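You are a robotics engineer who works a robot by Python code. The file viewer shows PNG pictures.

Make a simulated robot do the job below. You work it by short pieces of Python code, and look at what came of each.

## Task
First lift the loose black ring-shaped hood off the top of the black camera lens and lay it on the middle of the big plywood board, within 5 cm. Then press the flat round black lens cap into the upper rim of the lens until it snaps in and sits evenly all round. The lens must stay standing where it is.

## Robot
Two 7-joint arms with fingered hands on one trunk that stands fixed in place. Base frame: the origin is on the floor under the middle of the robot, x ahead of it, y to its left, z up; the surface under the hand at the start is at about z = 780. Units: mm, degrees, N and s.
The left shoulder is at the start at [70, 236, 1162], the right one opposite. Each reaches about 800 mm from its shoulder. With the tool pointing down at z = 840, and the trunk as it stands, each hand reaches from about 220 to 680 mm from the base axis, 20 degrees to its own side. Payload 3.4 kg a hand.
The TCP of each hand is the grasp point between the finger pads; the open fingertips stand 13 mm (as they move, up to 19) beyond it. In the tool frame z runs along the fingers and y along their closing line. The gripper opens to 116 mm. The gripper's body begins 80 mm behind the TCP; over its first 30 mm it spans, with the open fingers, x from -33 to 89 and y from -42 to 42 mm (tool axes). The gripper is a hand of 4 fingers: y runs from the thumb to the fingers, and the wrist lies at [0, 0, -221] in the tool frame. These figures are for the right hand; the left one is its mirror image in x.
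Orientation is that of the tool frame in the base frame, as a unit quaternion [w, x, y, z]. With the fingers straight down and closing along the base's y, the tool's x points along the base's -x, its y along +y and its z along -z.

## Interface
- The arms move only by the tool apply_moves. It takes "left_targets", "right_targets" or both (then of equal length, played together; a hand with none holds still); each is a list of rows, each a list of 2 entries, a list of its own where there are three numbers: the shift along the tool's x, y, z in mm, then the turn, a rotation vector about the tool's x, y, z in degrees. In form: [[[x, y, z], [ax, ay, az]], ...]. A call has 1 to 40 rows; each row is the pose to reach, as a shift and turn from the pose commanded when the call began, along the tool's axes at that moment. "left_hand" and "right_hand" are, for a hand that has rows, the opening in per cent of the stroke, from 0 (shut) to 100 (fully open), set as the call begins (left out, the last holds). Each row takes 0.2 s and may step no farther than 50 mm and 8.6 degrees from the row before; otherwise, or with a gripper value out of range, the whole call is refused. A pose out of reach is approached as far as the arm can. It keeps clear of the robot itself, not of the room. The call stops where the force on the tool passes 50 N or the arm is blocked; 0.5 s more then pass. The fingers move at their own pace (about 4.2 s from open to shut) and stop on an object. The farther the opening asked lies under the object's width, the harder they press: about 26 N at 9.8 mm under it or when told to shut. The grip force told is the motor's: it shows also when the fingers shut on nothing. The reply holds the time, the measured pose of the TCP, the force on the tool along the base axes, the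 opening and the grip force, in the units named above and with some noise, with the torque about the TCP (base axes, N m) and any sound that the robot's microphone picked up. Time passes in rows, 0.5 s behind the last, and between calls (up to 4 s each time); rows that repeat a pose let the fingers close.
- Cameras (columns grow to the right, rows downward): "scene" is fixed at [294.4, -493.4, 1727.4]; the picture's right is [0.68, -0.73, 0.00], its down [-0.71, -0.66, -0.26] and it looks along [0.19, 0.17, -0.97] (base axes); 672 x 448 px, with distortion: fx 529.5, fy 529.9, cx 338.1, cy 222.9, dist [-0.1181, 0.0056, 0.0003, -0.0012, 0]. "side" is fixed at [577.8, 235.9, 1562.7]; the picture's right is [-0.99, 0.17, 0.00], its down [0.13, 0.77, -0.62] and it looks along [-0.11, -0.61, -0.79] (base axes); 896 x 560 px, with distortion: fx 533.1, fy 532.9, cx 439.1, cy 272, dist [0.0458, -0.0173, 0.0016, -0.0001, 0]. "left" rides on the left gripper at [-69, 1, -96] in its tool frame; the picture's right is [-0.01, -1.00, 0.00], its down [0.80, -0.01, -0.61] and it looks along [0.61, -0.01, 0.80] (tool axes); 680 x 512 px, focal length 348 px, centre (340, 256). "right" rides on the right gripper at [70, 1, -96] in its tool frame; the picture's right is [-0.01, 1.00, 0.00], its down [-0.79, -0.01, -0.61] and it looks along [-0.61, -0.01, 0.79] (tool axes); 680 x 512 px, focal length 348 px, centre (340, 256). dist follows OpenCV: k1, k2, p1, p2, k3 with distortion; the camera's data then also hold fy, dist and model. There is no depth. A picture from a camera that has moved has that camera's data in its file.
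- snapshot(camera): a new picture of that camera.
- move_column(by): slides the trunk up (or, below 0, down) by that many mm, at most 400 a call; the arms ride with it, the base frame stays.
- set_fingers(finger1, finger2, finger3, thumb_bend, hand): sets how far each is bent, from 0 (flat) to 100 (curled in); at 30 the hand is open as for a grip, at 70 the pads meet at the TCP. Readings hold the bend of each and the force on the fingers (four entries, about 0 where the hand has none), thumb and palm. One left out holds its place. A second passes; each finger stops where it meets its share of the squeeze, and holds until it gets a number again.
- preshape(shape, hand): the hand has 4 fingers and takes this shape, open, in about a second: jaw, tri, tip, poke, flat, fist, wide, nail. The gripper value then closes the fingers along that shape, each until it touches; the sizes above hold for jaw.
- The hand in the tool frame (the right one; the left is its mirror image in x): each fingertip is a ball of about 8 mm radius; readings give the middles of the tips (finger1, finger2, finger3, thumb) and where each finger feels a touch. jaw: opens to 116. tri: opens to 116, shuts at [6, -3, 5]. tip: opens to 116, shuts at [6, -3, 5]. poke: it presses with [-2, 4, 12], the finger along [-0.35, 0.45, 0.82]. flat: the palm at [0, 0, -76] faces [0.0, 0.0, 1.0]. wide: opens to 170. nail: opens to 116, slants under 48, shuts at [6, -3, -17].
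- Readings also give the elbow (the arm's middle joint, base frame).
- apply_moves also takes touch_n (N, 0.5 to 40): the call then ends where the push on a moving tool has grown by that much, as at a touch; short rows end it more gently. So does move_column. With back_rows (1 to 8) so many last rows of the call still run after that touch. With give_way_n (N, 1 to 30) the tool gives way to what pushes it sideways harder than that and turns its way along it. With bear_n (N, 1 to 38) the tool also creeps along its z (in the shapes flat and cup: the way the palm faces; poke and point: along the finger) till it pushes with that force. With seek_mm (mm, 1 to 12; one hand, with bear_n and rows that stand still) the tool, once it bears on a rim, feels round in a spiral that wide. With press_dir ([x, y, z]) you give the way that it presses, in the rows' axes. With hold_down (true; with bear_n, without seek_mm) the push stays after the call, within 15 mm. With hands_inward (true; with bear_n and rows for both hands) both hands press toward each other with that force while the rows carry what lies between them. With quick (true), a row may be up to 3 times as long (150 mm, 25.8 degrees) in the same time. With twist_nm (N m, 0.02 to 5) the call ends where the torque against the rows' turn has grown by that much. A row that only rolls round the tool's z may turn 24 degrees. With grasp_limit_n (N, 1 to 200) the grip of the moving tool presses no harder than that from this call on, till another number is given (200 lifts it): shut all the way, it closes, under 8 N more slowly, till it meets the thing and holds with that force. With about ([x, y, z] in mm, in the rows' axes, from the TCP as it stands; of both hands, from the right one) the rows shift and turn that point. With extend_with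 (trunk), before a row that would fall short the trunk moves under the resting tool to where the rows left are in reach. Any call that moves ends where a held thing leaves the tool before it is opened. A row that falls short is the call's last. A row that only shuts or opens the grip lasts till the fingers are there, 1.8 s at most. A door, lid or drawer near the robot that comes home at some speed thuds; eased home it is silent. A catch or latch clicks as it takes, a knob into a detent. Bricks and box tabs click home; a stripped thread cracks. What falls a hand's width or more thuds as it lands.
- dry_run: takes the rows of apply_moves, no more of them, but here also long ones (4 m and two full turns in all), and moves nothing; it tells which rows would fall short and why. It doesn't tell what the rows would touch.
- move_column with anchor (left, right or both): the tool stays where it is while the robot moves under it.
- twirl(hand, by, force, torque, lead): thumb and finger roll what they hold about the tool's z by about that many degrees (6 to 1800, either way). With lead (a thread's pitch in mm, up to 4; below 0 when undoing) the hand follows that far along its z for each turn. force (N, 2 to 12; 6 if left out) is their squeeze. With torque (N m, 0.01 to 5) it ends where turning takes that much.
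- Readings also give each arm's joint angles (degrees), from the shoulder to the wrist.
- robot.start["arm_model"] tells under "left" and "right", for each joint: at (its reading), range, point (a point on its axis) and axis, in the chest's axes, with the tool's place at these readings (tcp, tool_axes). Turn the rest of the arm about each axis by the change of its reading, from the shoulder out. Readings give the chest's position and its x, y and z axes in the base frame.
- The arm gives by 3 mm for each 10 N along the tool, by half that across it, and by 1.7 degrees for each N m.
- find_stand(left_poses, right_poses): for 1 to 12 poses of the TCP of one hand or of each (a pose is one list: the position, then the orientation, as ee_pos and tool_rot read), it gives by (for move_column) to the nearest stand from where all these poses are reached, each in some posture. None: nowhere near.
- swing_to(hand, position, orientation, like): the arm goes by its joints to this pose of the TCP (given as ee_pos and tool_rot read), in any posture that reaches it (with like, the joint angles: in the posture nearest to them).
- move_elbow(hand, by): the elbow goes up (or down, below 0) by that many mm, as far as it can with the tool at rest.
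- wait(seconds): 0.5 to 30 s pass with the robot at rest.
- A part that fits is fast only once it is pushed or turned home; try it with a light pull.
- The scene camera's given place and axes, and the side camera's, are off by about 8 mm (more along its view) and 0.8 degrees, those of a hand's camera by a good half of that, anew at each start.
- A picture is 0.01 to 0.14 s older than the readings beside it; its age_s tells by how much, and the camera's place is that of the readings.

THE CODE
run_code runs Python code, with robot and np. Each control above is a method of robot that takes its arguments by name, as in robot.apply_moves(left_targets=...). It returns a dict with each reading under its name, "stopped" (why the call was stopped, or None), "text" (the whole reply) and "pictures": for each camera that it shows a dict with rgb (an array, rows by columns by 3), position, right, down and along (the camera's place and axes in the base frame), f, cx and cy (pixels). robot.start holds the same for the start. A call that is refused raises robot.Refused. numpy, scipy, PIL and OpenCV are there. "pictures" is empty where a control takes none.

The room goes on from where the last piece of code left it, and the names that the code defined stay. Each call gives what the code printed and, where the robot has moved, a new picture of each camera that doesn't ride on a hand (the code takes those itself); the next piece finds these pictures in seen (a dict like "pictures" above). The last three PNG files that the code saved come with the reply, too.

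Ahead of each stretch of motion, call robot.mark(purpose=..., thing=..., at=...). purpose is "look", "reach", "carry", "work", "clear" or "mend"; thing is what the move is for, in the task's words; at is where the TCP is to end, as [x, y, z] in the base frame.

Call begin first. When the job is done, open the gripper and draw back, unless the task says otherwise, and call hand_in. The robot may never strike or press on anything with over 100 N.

Request:
begin()

```text
The code runs in /workdir/runs/start0.
time: 0.0
left_ee_pos: [412.0, -10.1, 1043.2]
left_tool_rot: [0.0, 0.0, 1.0, 0.001]
left_contact_force: [-0.1, 0.2, -0.1]
left_ft_torque: [-0.01, 0.01, 0.01]
left_finger_gap: 115.7
left_finger_force: 0.1
left_shape: jaw
left_bend: [30.0, 30.0, 30.0, 30.0]
left_finger forces: [0.0, 0.0, 0.1, 0.0, 0.0, 0.0]
left_fingertips: [[-18.5, 65.7, 5.3], [19.1, 65.9, 5.2], [19.1, -66.2, 5.5], [-18.5, -66.5, 4.9]]
left_joint angles: [86.8, 12.2, -68.6, 95.5, -91.3, 110.9, -7.6]
left_elbow: [342.6, 267.1, 1157.4]
right_ee_pos: [304.8, -386.2, 1032.8]
right_tool_rot: [-0.001, 0.0, 1.0, 0.001]
right_contact_force: [0.3, 0.2, -0.1]
right_ft_torque: [0.0, 0.02, -0.03]
right_finger_gap: 115.9
right_finger_force: 0.0
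right_shape: jaw
right_bend: [30.0, 30.0, 30.0, 30.0]
right_finger forces: [0.0, 0.0, 0.0, 0.0, 0.0, 0.1]
right_fingertips: [[19.3, 66.2, 5.3], [-19.0, 66.3, 4.7], [-18.6, -66.5, 5.6], [18.9, -65.7, 5.4]]
right_joint angles: [26.0, 134.3, -25.1, 131.4, -54.3, 71.1, 105.4]
right_elbow: [15.0, -442.1, 1337.8]
trunk travel left (down, up): [-669.0, 271.0]
chest position: [1.8, -2.4, 1162.0]
chest axes: [[1.0, 0.0002, -0.002], [-0.0002, 1.0, 0.0013], [0.002, -0.0013, 1.0]]
at 0 s; pictures: scene, side
```

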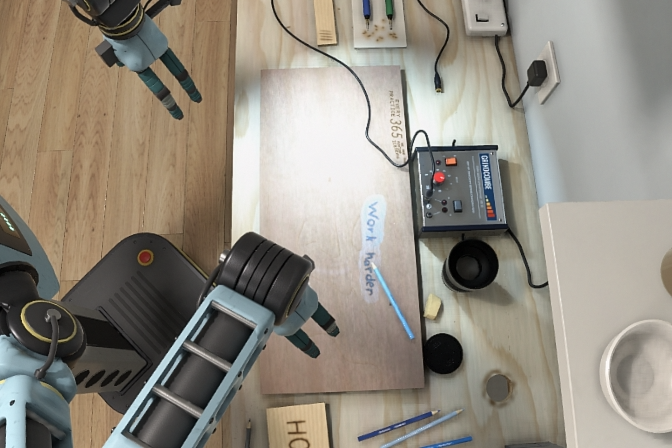

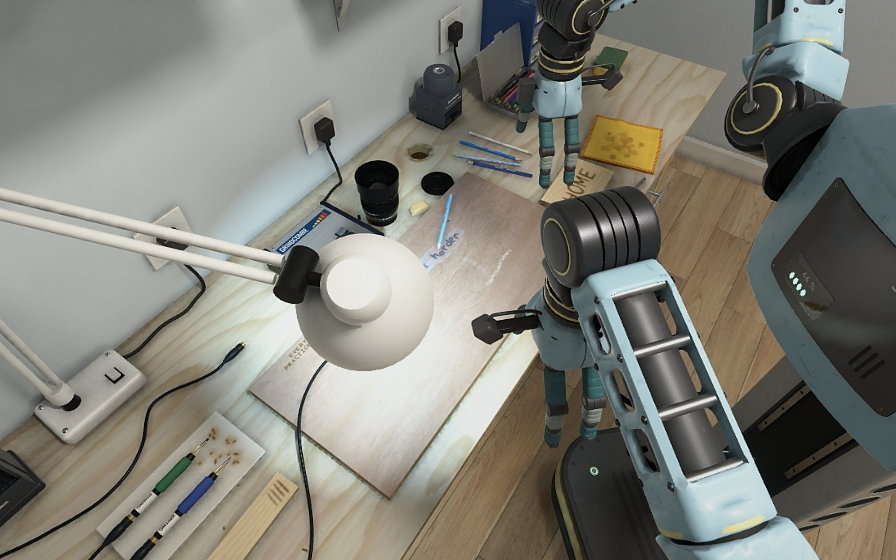

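```python
from PIL import Image
import cv2
print(robot.start.keys())
for k,v in robot.start.items():
    if k not in('pictures','text'): print(k,v)
P=robot.start['pictures']
for k,v in P.items(): print(k,{a:b for a,b in v.items() if a!='rgb'})
def crop(pic,box,s,name):
    im=Image.fromarray(pic['rgb']).crop(box); im=im.resize((im.width*s,im.height*s),Image.BICUBIC); im.save(name)
crop(P['scene'],(380,200,560,400),5,'a.png')
crop(P['side'],(320,130,500,260),6,'b.png')
r=robot.snapshot(camera='right'); print(r.keys()); pr=r['pictures']['right']; print({a:b for a,b in pr.items() if a!='rgb'})
Image.fromarray(pr['rgb']).save('c.png')
```

```text
dict_keys(['stopped', 'text', 'time', 'left_ee_pos', 'left_tool_rot', 'left_contact_force', 'left_ft_torque', 'left_finger_gap', 'left_finger_force', 'left_shape', 'left_bend', 'left_finger forces', 'left_fingertips', 'left_joint angles', 'left_elbow', 'right_ee_pos', 'right_tool_rot', 'right_contact_force', 'right_ft_torque', 'right_finger_gap', 'right_finger_force', 'right_shape', 'right_bend', 'right_finger forces', 'right_fingertips', 'right_joint angles', 'right_elbow', 'trunk travel left (down, up)', 'chest position', 'chest axes', 'pictures', 'arm_model'])
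stopped None
time 0.0
left_ee_pos [412.0, -10.1, 1043.2]
left_tool_rot [0.0, 0.0, 1.0, 0.001]
left_contact_force [-0.1, 0.2, -0.1]
left_ft_torque [-0.01, 0.01, 0.01]
left_finger_gap 115.7
left_finger_force 0.1
left_shape jaw
left_bend [30.0, 30.0, 30.0, 30.0]
left_finger forces [0.0, 0.0, 0.1, 0.0, 0.0, 0.0]
left_fingertips [[-18.5, 65.7, 5.3], [19.1, 65.9, 5.2], [19.1, -66.2, 5.5], [-18.5, -66.5, 4.9]]
left_joint angles [86.8, 12.2, -68.6, 95.5, -91.3, 110.9, -7.6]
left_elbow [342.6, 267.1, 1157.4]
right_ee_pos [304.8, -386.2, 1032.8]
right_tool_rot [-0.001, 0.0, 1.0, 0.001]
right_contact_force [0.3, 0.2, -0.1]
right_ft_torque [0.0, 0.02, -0.03]
right_finger_gap 115.9
right_finger_force 0.0
right_shape jaw
right_bend [30.0, 30.0, 30.0, 30.0]
right_finger forces [0.0, 0.0, 0.0, 0.0, 0.0, 0.1]
right_fingertips [[19.3, 66.2, 5.3], [-19.0, 66.3, 4.7], [-18.6, -66.5, 5.6], [18.9, -65.7, 5.4]]
right_joint angles [26.0, 134.3, -25.1, 131.4, -54.3, 71.1, 105.4]
right_elbow [15.0, -442.1, 1337.8]
trunk travel left (down, up) [-669.0, 271.0]
chest position [1.8, -2.4, 1162.0]
chest axes [[1.0, 0.0002, -0.002], [-0.0002, 1.0, 0.0013], [0.002, -0.0013, 1.0]]
arm_model {'left': {'at': [86.78, 12.23, -68.61, 95.47, -91.35, 110.87, -7.6], 'range': [[-66.0, 170.0], [-23.0, 147.0], [-147.0, 147.0], [2.0, 144.0], [-164.0, 164.0], [-115.0, 115.0], [-172.0, 172.0]], 'point': [[67.7, 170.7, 0.0], [67.7, 237.6, -0.1], [147.8, 255.0, -4.5], [340.8, 269.4, -4.5], [381.2, 183.1, 29.8], [406.5, -7.9, 103.7], [406.6, -8.0, 48.7]], 'axis': [[0.0, -1.0, 0.0013], [0.0542, 0.0013, 0.9985], [-0.9759, -0.2117, 0.0532], [0.0267, -0.3576, -0.9335], [-0.1226, 0.9256, -0.3581], [0.9912, 0.1324, 0.0028], [-0.003, 0.0016, 1.0]], 'slides': [False, False, False, False, False, False, False], 'tcp': [407.1, -8.3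, -117.8], 'tool_axes': [[-1.0, -0.0002, -0.003], [-0.0002, 1.0, -0.0016], [0.003, -0.0016, -1.0]]}, 'right': {'at': [25.97, 134.3, -25.13, 131.43, -54.31, 71.1, 105.38], 'range': [[-66.0, 170.0], [-23.0, 147.0], [-147.0, 147.0], [2.0, 144.0], [-164.0, 164.0], [-115.0, 115.0], [-172.0, 172.0]], 'point': [[67.7, -167.7, 0.4], [67.7, -234.6, 0.5], [42.5, -293.2, 52.1], [10.9, -438.6, 176.0], [110.9, -435.2, 160.6], [299.3, -383.5, 94.2], [299.5, -383.5, 39.2]], 'axis': [[0.0, -1.0, 0.0013], [-0.8982, -0.0006, -0.4396], [-0.307, -0.7149, 0.6282], [0.0965, 0.6333, 0.7678], [0.9131, 0.2508, -0.3216], [-0.2655, 0.9641, -0.002], [0.0028, -0.0013, -1.0]], 'slides': [False, False, False, False, False, False, False], 'tcp': [300.0, -383.8, -127.2], 'tool_axes': [[-1.0, -0.0004, -0.0028], [-0.0004, 1.0, -0.0013], [0.0028, -0.0013, -1.0]]}}
scene {'position': array([ 294.4, -493.4, 1727.4]), 'right': array([ 0.6815, -0.7318,  0.    ]), 'down': array([-0.7074, -0.6588, -0.2561]), 'along': array([ 0.1874,  0.1745, -0.9666]), 'f': 529.5, 'cx': 338.1, 'cy': 222.9, 'fy': 529.9, 'dist': array([-0.1181,  0.0056,  0.0003, -0.0012,  0.    ]), 'model': 'radial', 'age_s': 0.026}
right {'position': array([ 234.8, -386.8, 1128.3]), 'right': array([0.0086, 1.    , 0.002 ]), 'down': array([ 0.7957, -0.008 ,  0.6056]), 'along': array([ 0.6056, -0.0036, -0.7958]), 'f': 348.0, 'cx': 340.0, 'cy': 256.0, 'age_s': 0.039}
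left {'position': array([ 480.9,   -9.3, 1138.2]), 'right': array([ 0.0099, -1.    , -0.0023]), 'down': array([-0.7939, -0.0093,  0.608 ]), 'along': array([-0.608 , -0.0042, -0.7939]), 'f': 348.0, 'cx': 340.0, 'cy': 256.0, 'age_s': 0.038}
side {'position': array([ 577.8,  235.9, 1562.7]), 'right': array([-0.9853,  0.1709,  0.    ]), 'down': array([ 0.1343,  0.7744, -0.6183]), 'along': array([-0.1056, -0.6092, -0.786 ]), 'f': 533.1, 'cx': 439.1, 'cy': 272.0, 'fy': 532.9, 'dist': array([ 0.0458, -0.0173,  0.0016, -0.0001,  0.    ]), 'model': 'radial', 'age_s': 0.042}
dict_keys(['stopped', 'text', 'taken', 'pictures'])
{'position': array([ 234.8, -386.8, 1128.3]), 'right': array([0.0086, 1.    , 0.002 ]), 'down': array([ 0.7957, -0.008 ,  0.6056]), 'along': array([ 0.6056, -0.0036, -0.7958]), 'f': 348.0, 'cx': 340.0, 'cy': 256.0, 'age_s': 0.039}
at 0 s; pictures: a.png, b.png, c.png
```

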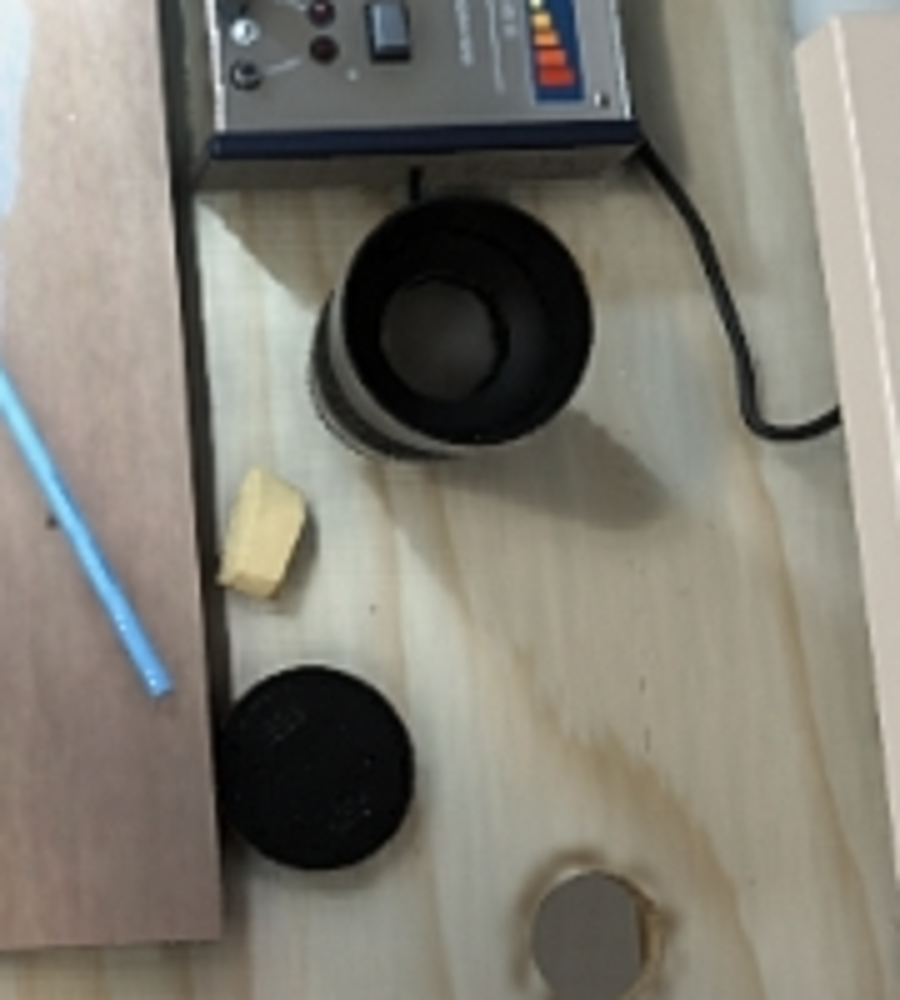

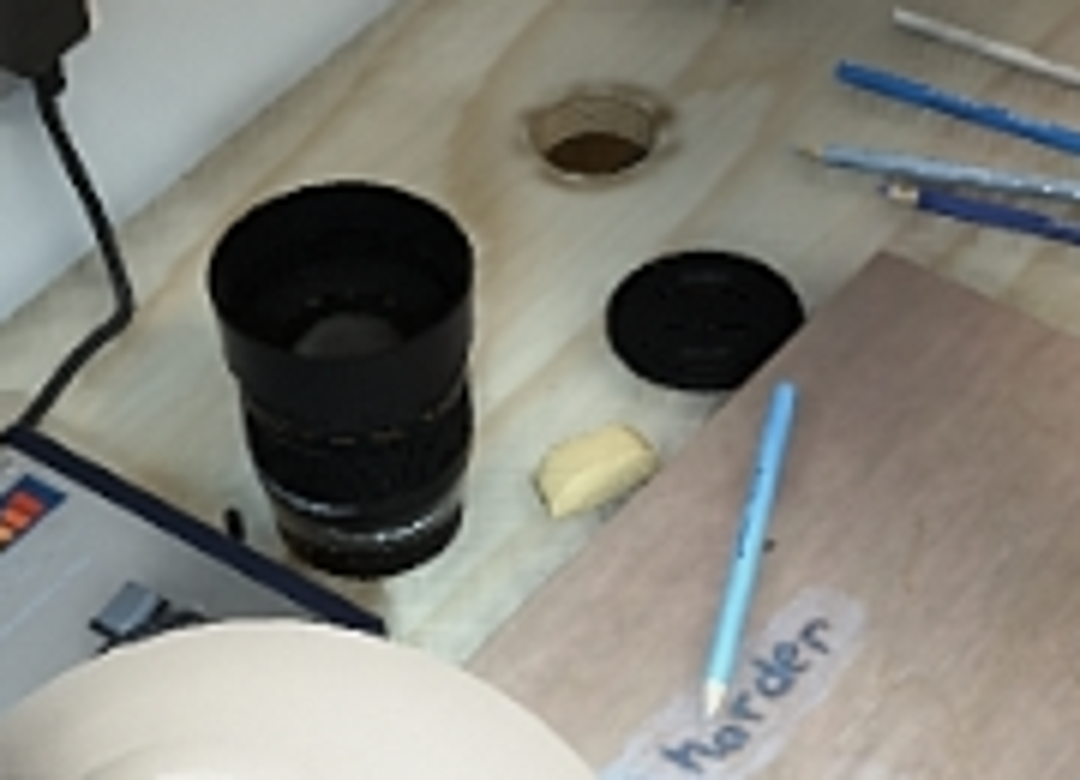

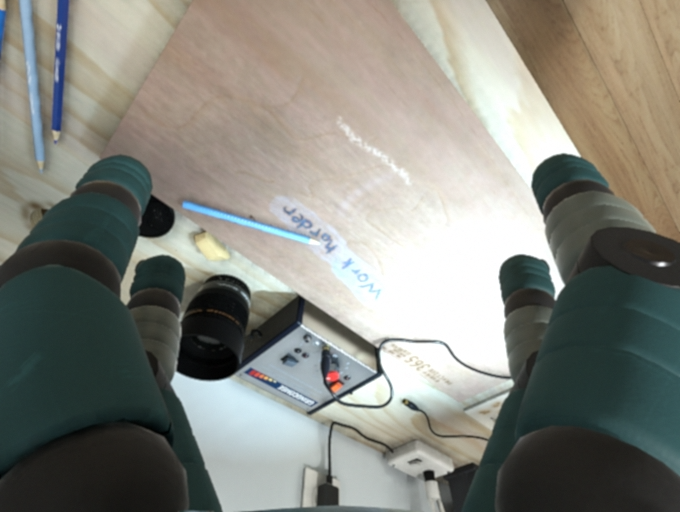

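```python
from scipy.spatial.transform import Rotation as Rot
from scipy.optimize import least_squares
def Kd(c):
    K=np.array([[c['f'],0,c['cx']],[0,c.get('fy',c['f']),c['cy']],[0,0,1.]])
    d=np.array(c['dist'],float) if c.get('dist') is not None else np.zeros(5)
    return K,d
def Rc(c):
    R=np.array([c['right'],c['down'],c['along']],float)
    u,s,vt=np.linalg.svd(R); return u@vt
def ray(c,u,v):
    K,d=Kd(c)
    n=cv2.undistortPoints(np.array([[[u,v]]],float),K,d)[0,0]
    w=Rc(c).T@np.array([n[0],n[1],1.]); return np.array(c['position'],float),w/np.linalg.norm(w)
def onz(c,u,v,z):
    o,w=ray(c,u,v); return o+w*(z-o[2])/w[2]
def proj(c,X):
    K,d=Kd(c); X=np.atleast_2d(np.array(X,float))
    Y=(X-np.array(c['position']))@Rc(c).T
    return cv2.projectPoints(Y,np.zeros(3),np.zeros(3),K,d)[0][:,0]
def tri(*obs):
    A=np.zeros((3,3));b=np.zeros(3)
    rs=[ray(*o) for o in obs]
    for o,w in rs:
        M=np.eye(3)-np.outer(w,w);A+=M;b+=M@o
    X=np.linalg.solve(A,b)
    return X.round(1),[round(np.linalg.norm(np.cross(X-o,w)),1) for o,w in rs]
S=P['scene'];D=P['side'];R0=pr
print('corner near cap',tri((S,424,388),(D,467,172)))
print('corner far',tri((S,401,66),(D,248.5,391)))
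print('corner',tri((S,261.5,70),(D,389,498)))
print('pencil end',tri((S,412.5,338),(D,451,194.5),(R0,183,205)))
print('pencil tip',tri((S,372,264),(D,438.5,249.5),(R0,320,244)))
print('hood top',tri((S,473.5,264),(D,376.8,175)))
print('cap',tri((S,443,353.5),(D,437.5,183)))
for p in [(424,388),(401,66),(261.5,70),(261.5,393)]: print(onz(S,*p,785))
crop(S,(230,40,450,420),3,'a.png')
crop(R0,(100,170,340,400),4,'b.png')
pl=robot.snapshot(camera='left')['pictures']['left']; Image.fromarray(pl['rgb']).save('c.png')
```

```text
corner near cap (array([ 364.1, -633.4,  780.9]), [np.float64(1.1), np.float64(1.1)])
corner far (array([ 810.7, -189.5,  774.8]), [np.float64(0.6), np.float64(0.6)])
corner (array([608.8,  11.1, 777.9]), [np.float64(1.0), np.float64(1.0)])
pencil end (array([ 415. , -558.8,  793.6]), [np.float64(3.2), np.float64(1.0), np.float64(3.0)])
pencil tip (array([ 465.6, -415.6,  794.3]), [np.float64(7.0), np.float64(1.8), np.float64(6.1)])
hood top (array([ 561.6, -550.7,  874.1]), [np.float64(0.8), np.float64(0.8)])
cap (array([ 432.1, -620.5,  771.1]), [np.float64(0.7), np.float64(0.7)])
[ 362.77719768 -632.40017912  785.        ]
[ 804.53828283 -192.64943798  785.        ]
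[605.46477039   7.59744221 785.        ]
[ 166.15912125 -433.01757831  785.        ]
at 0 s; pictures: a.png, b.png, c.png
```

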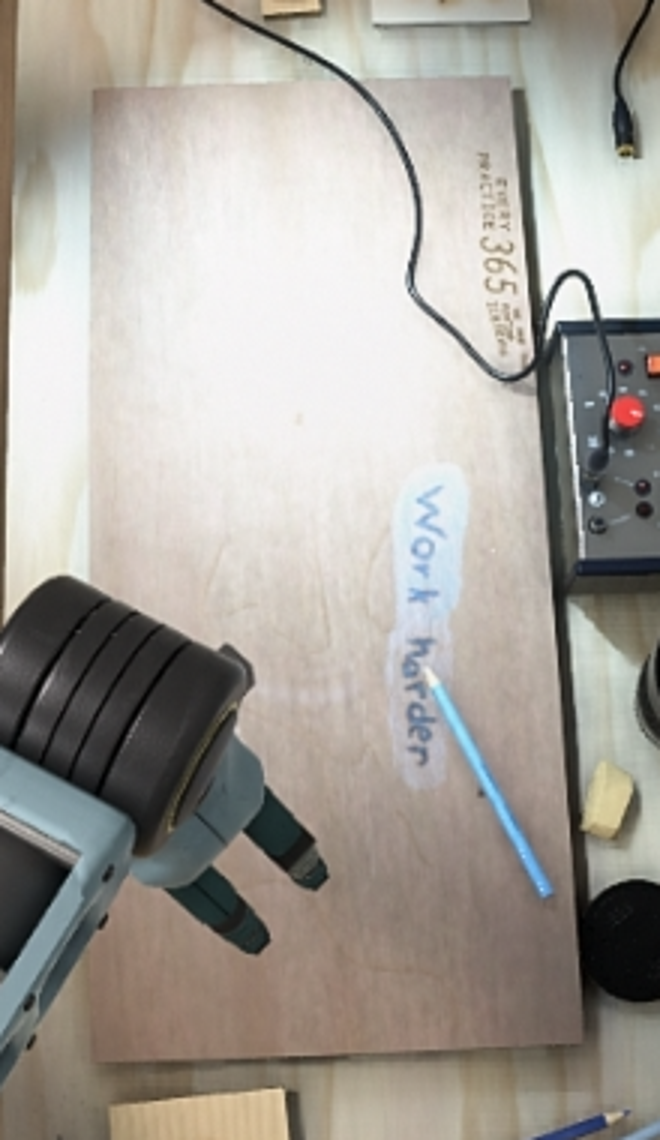

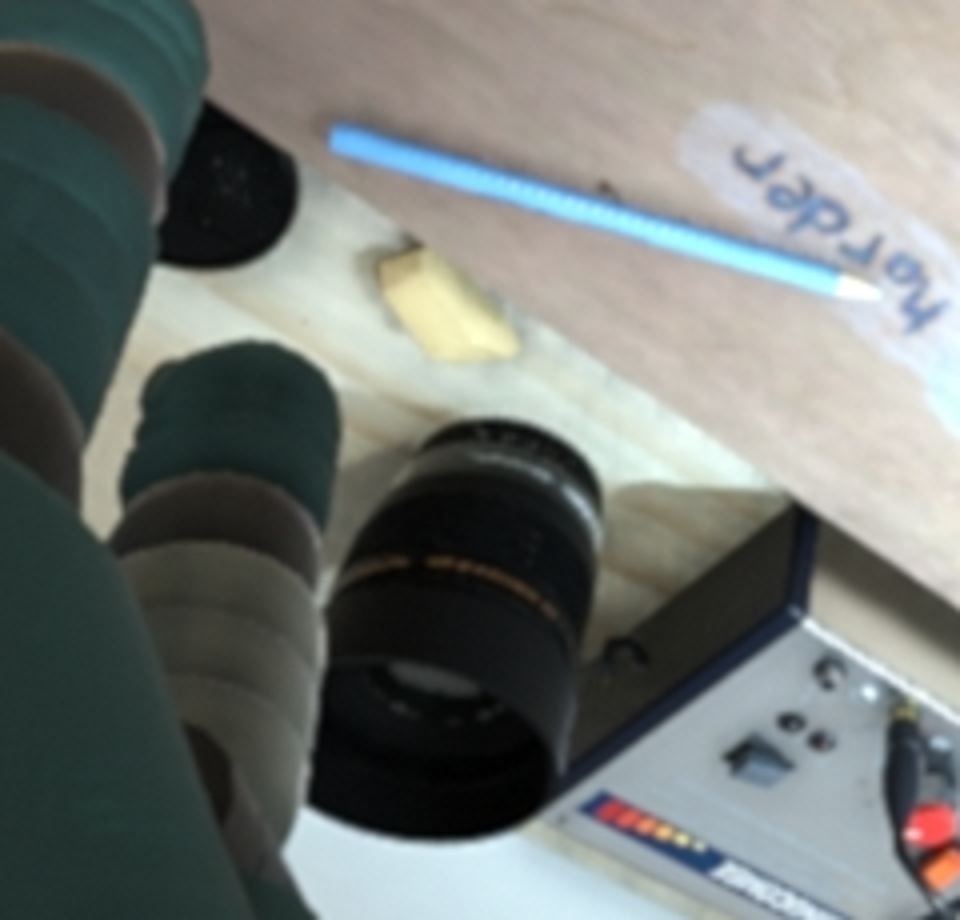

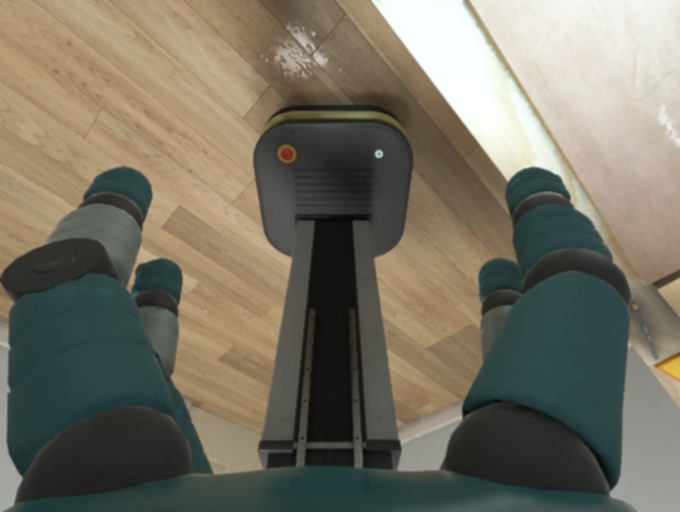

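```python
def avg(cam,n=8):
    ps=[robot.snapshot(camera=cam)['pictures'][cam] for i in range(n)]
    c=dict(ps[-1]); c['rgbf']=np.mean([p['rgb'].astype(float) for p in ps],0); c['rgb']=c['rgbf'].round().astype(np.uint8)
    for k in('position','right','down','along'): c[k]=np.mean([p[k] for p in ps],0)
    print(cam,'noise',np.std([p['rgb'].astype(float) for p in ps],0).mean())
    return c
def cropg(pic,box,s,name=None,g=0.45):
    a=pic.get('rgbf',pic['rgb']).astype(np.float32)[box[1]:box[3],box[0]:box[2]]
    a=cv2.resize(a,None,fx=s,fy=s,interpolation=cv2.INTER_CUBIC)
    a=(255*(np.clip(a,0,255)/255)**g).astype(np.uint8)
    if name: Image.fromarray(a).save(name)
    return a
S0=avg('scene');D0=avg('side');R0=avg('right')
cropg(S0,(410,225,510,385),7,'a.png')
cropg(D0,(340,150,470,235),9,'b.png')
cropg(R0,(130,180,270,390),5,'c.png')
```

```text
scene noise 0.6903662569931405
side noise 0.6903754909734838
right noise 5.160138041168177
at 0 s; pictures: a.png, b.png, c.png
```

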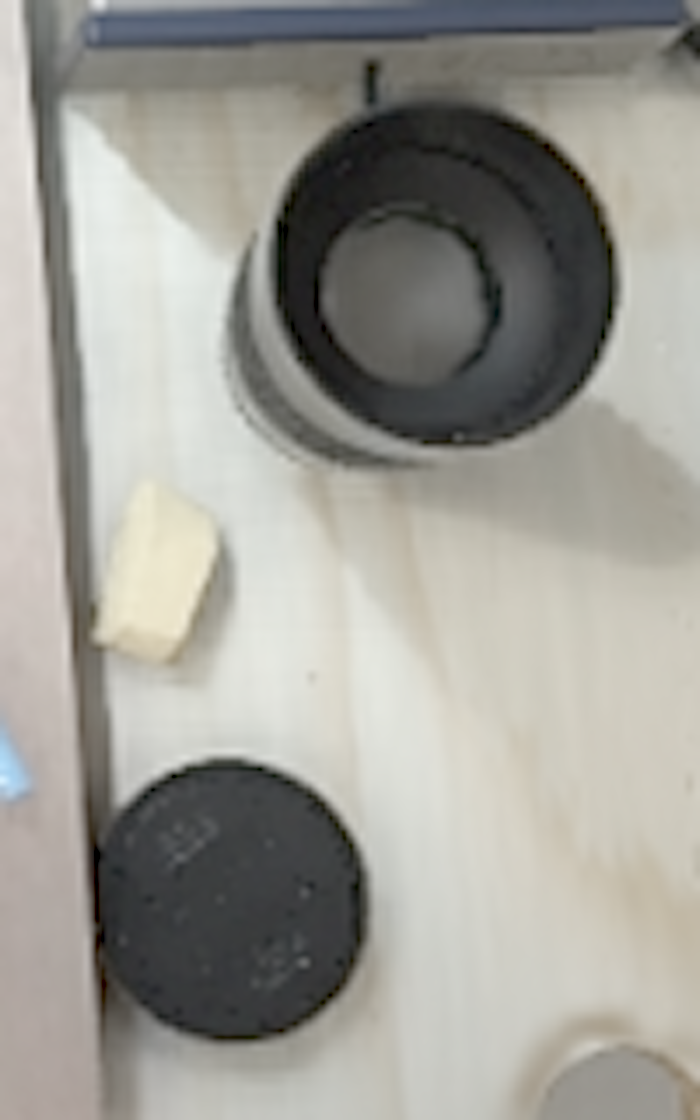

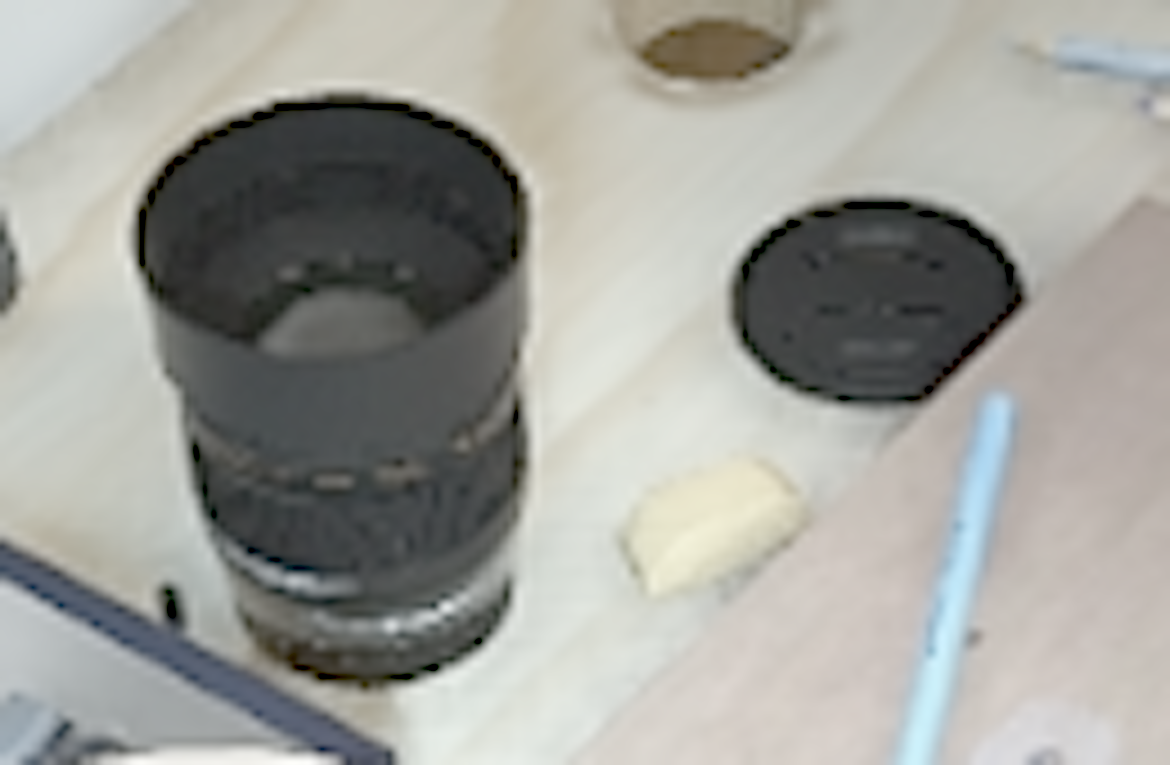

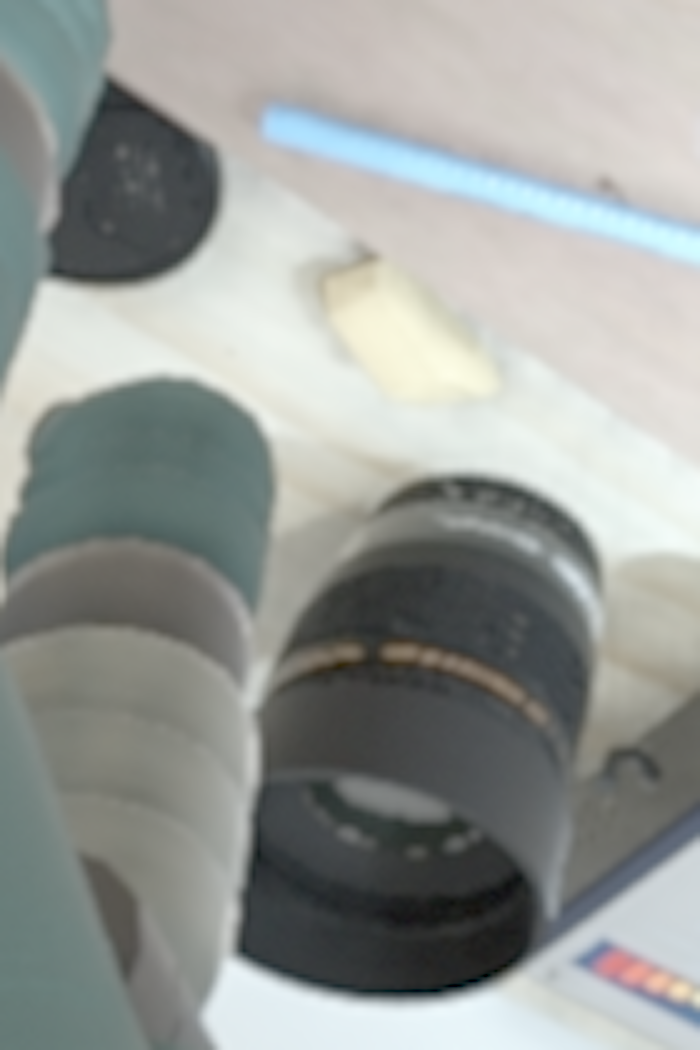

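```python
def grid(pic,box,s,name,g=0.8,step=10,pts=None,curves=None):
    a=cropg(pic,box,s,None,g).copy()
    for x in range((box[0]+step-1)//step*step,box[2],step):
        X=int((x-box[0]+.5)*s); cv2.line(a,(X,0),(X,8),(255,0,0),1); cv2.putText(a,str(x),(X-12,20),0,0.35,(255,0,0),1)
    for y in range((box[1]+step-1)//step*step,box[3],step):
        Y=int((y-box[1]+.5)*s); cv2.line(a,(0,Y),(8,Y),(255,0,0),1); cv2.putText(a,str(y),(10,Y+4),0,0.35,(255,0,0),1)
    if pts is not None:
        for p in pts: cv2.circle(a,(int((p[0]-box[0]+.5)*s),int((p[1]-box[1]+.5)*s)),2,(255,0,255),-1)
    cols=[(0,255,0),(255,60,60),(0,200,255),(255,255,0),(255,0,255)]
    for i,c in enumerate(curves or []):
        q=((np.array(c)-np.array(box[:2])+.5)*s-.5)
        cv2.polylines(a,[(q*16).astype(np.int32)],True,cols[i%5],1,cv2.LINE_AA,4)
    if name: Image.fromarray(a).save(name)
    return a
grid(S0,(270,130,530,448),4,'a.png',step=20)
grid(D0,(280,100,600,300),4,'b.png',step=20)
grid(R0,(0,0,440,440),3,'c.png',step=20)
```

```text
at 0 s; pictures: a.png, b.png, c.png
```

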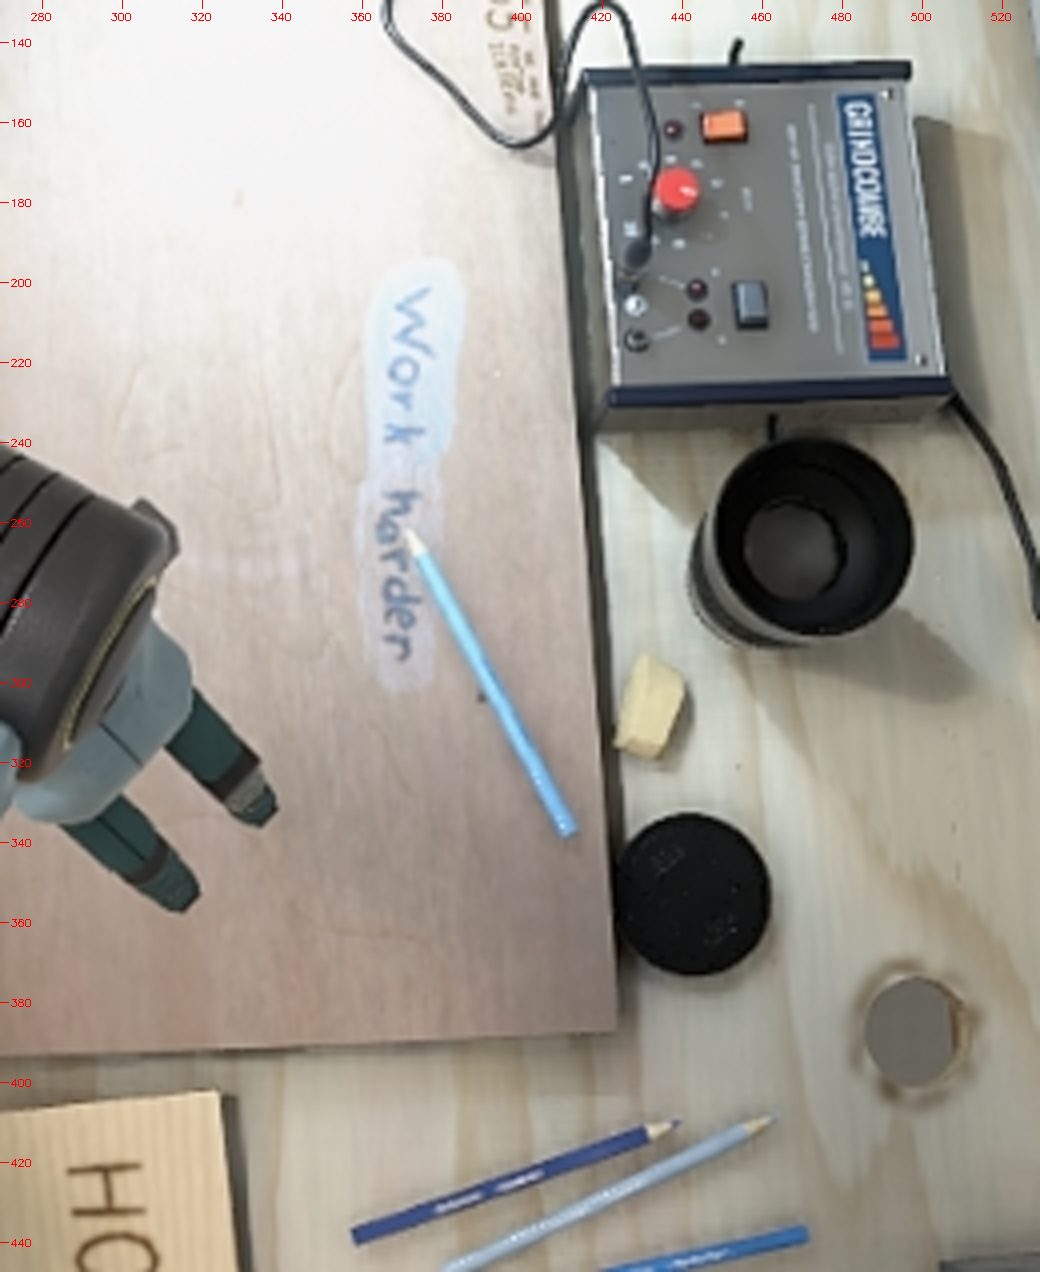

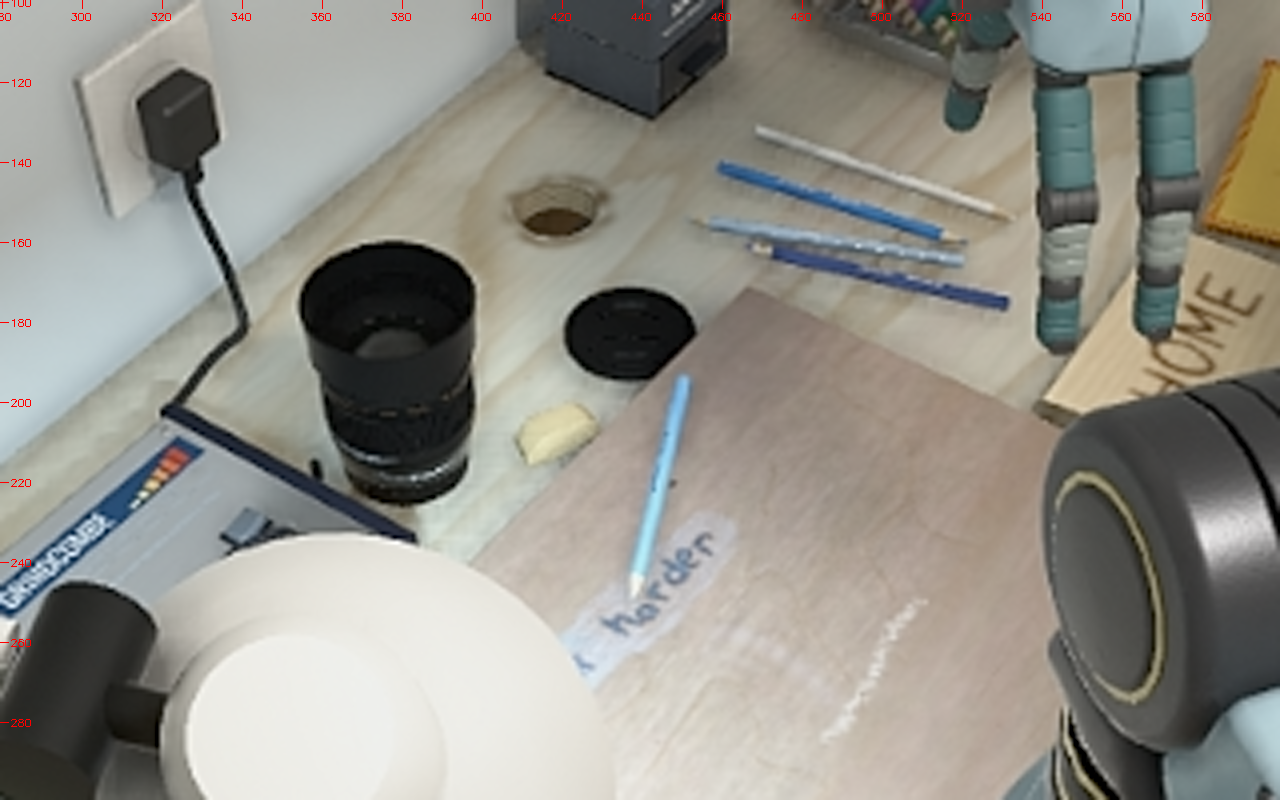

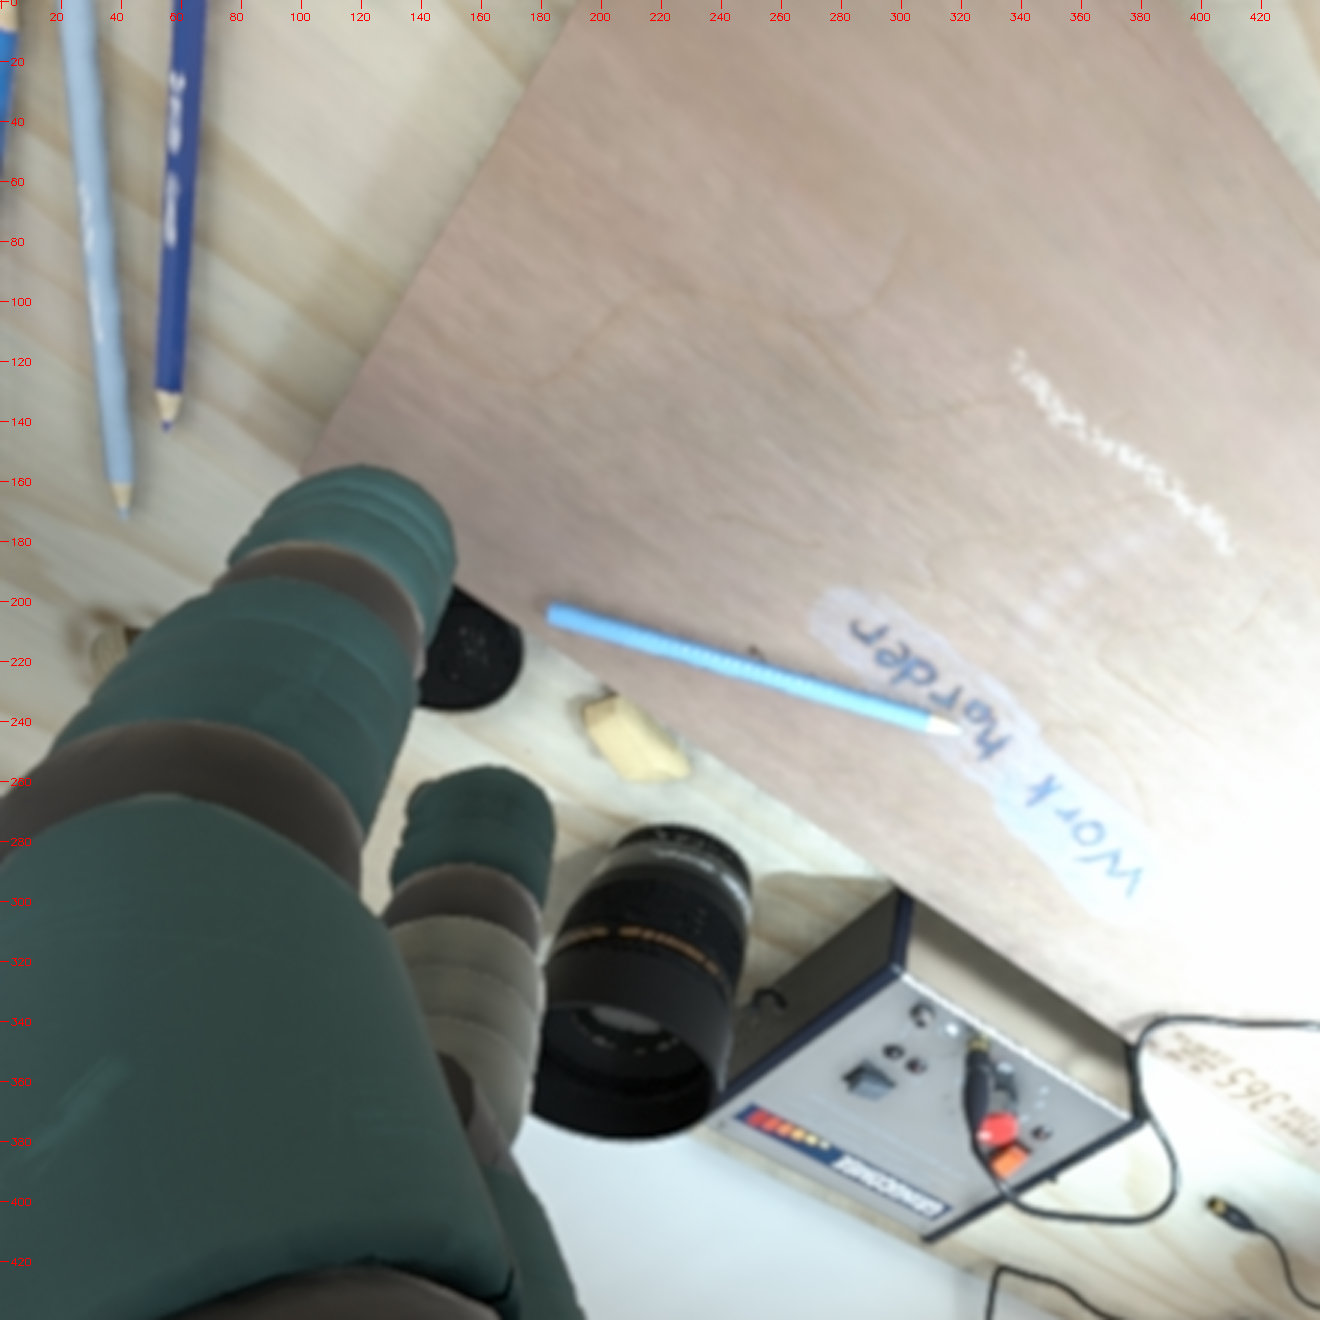

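```python
def px(box,s,X,Y): return (box[0]+X/s-.5,box[1]+Y/s-.5)
views={'S':('scene',S0),'D':('side',D0),'R0':('right',R0)}
obs={}
def add(view,box,s,d):
    for k,(X,Y) in d.items(): obs.setdefault(k,{})[view]=px(box,s,X,Y)
add('S',(270,130),4,dict(spot=(481,696),pend=(571,835),pwood=(415,552),dbw=(647,1134),dbe=(353,1237),lbw=(745,1130),mbe=(808,1233),c1=(618,1031),knob=(676,188),osw=(725,125),sock=(637,340),wsock=(636,305),led1=(697,318),led2=(696,290),rbar=(884,340)))
add('D',(280,100),4,dict(spot=(673,484),pend=(684,376),pwood=(638,575),dbw=(772,251),dbe=(1009,303),lbw=(712,224),mbe=(718,167),c1=(749,287),rbar=(178,456)))
add('R0',(0,0),3,dict(spot=(755,652),pend=(548,613),pwood=(930,723),dbw=(169,392),lbw=(121,483),knob=(997,1130),osw=(1010,1163),sock=(922,1016),wsock=(953,1029),led1=(893,1053),led2=(916,1064),rbar=(760,1118)))
def quatR(q): return Rot.from_quat([q[1],q[2],q[3],q[0]]).as_matrix()
st=robot.start
tipsR=np.array(st['right_ee_pos'])+np.array(st['right_fingertips'])@quatR(st['right_tool_rot']).T
tipsL=np.array(st['left_ee_pos'])+np.array(st['left_fingertips'])@quatR(st['left_tool_rot']).T
def ball(c,X,r=8):
    o=np.array(c['position']);w=(X-o)/np.linalg.norm(X-o);a=np.cross(w,[0.3,0.5,0.1]);a/=np.linalg.norm(a);b=np.cross(w,a)
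    t=np.linspace(0,2*np.pi,40)[:,None]; return proj(c,X+r*(np.cos(t)*a+np.sin(t)*b))
A=grid(S0,(280,300,360,380),6,None,curves=[ball(S0,t) for t in tipsR])
B=grid(S0,(140,60,220,140),6,None,curves=[ball(S0,t) for t in tipsL])
C=grid(D0,(505,115,585,195),6,None,curves=[ball(D0,t) for t in tipsR])
E=grid(D0,(530,380,610,460),6,None,curves=[ball(D0,t) for t in tipsL])
Image.fromarray(np.vstack([np.hstack([A,B]),np.hstack([C,E])])).save('a.png')
A=grid(S0,(240,0,560,130),4,None,step=20)
B=grid(D0,(90,330,410,530),4,None,step=20)
Image.fromarray(np.vstack([A,B])).save('b.png')
grid(R0,(0,0,680,512),2,'c.png',step=40,curves=[ball(R0,t) for t in tipsR])
```

```text
at 0 s; pictures: a.png, b.png, c.png
```

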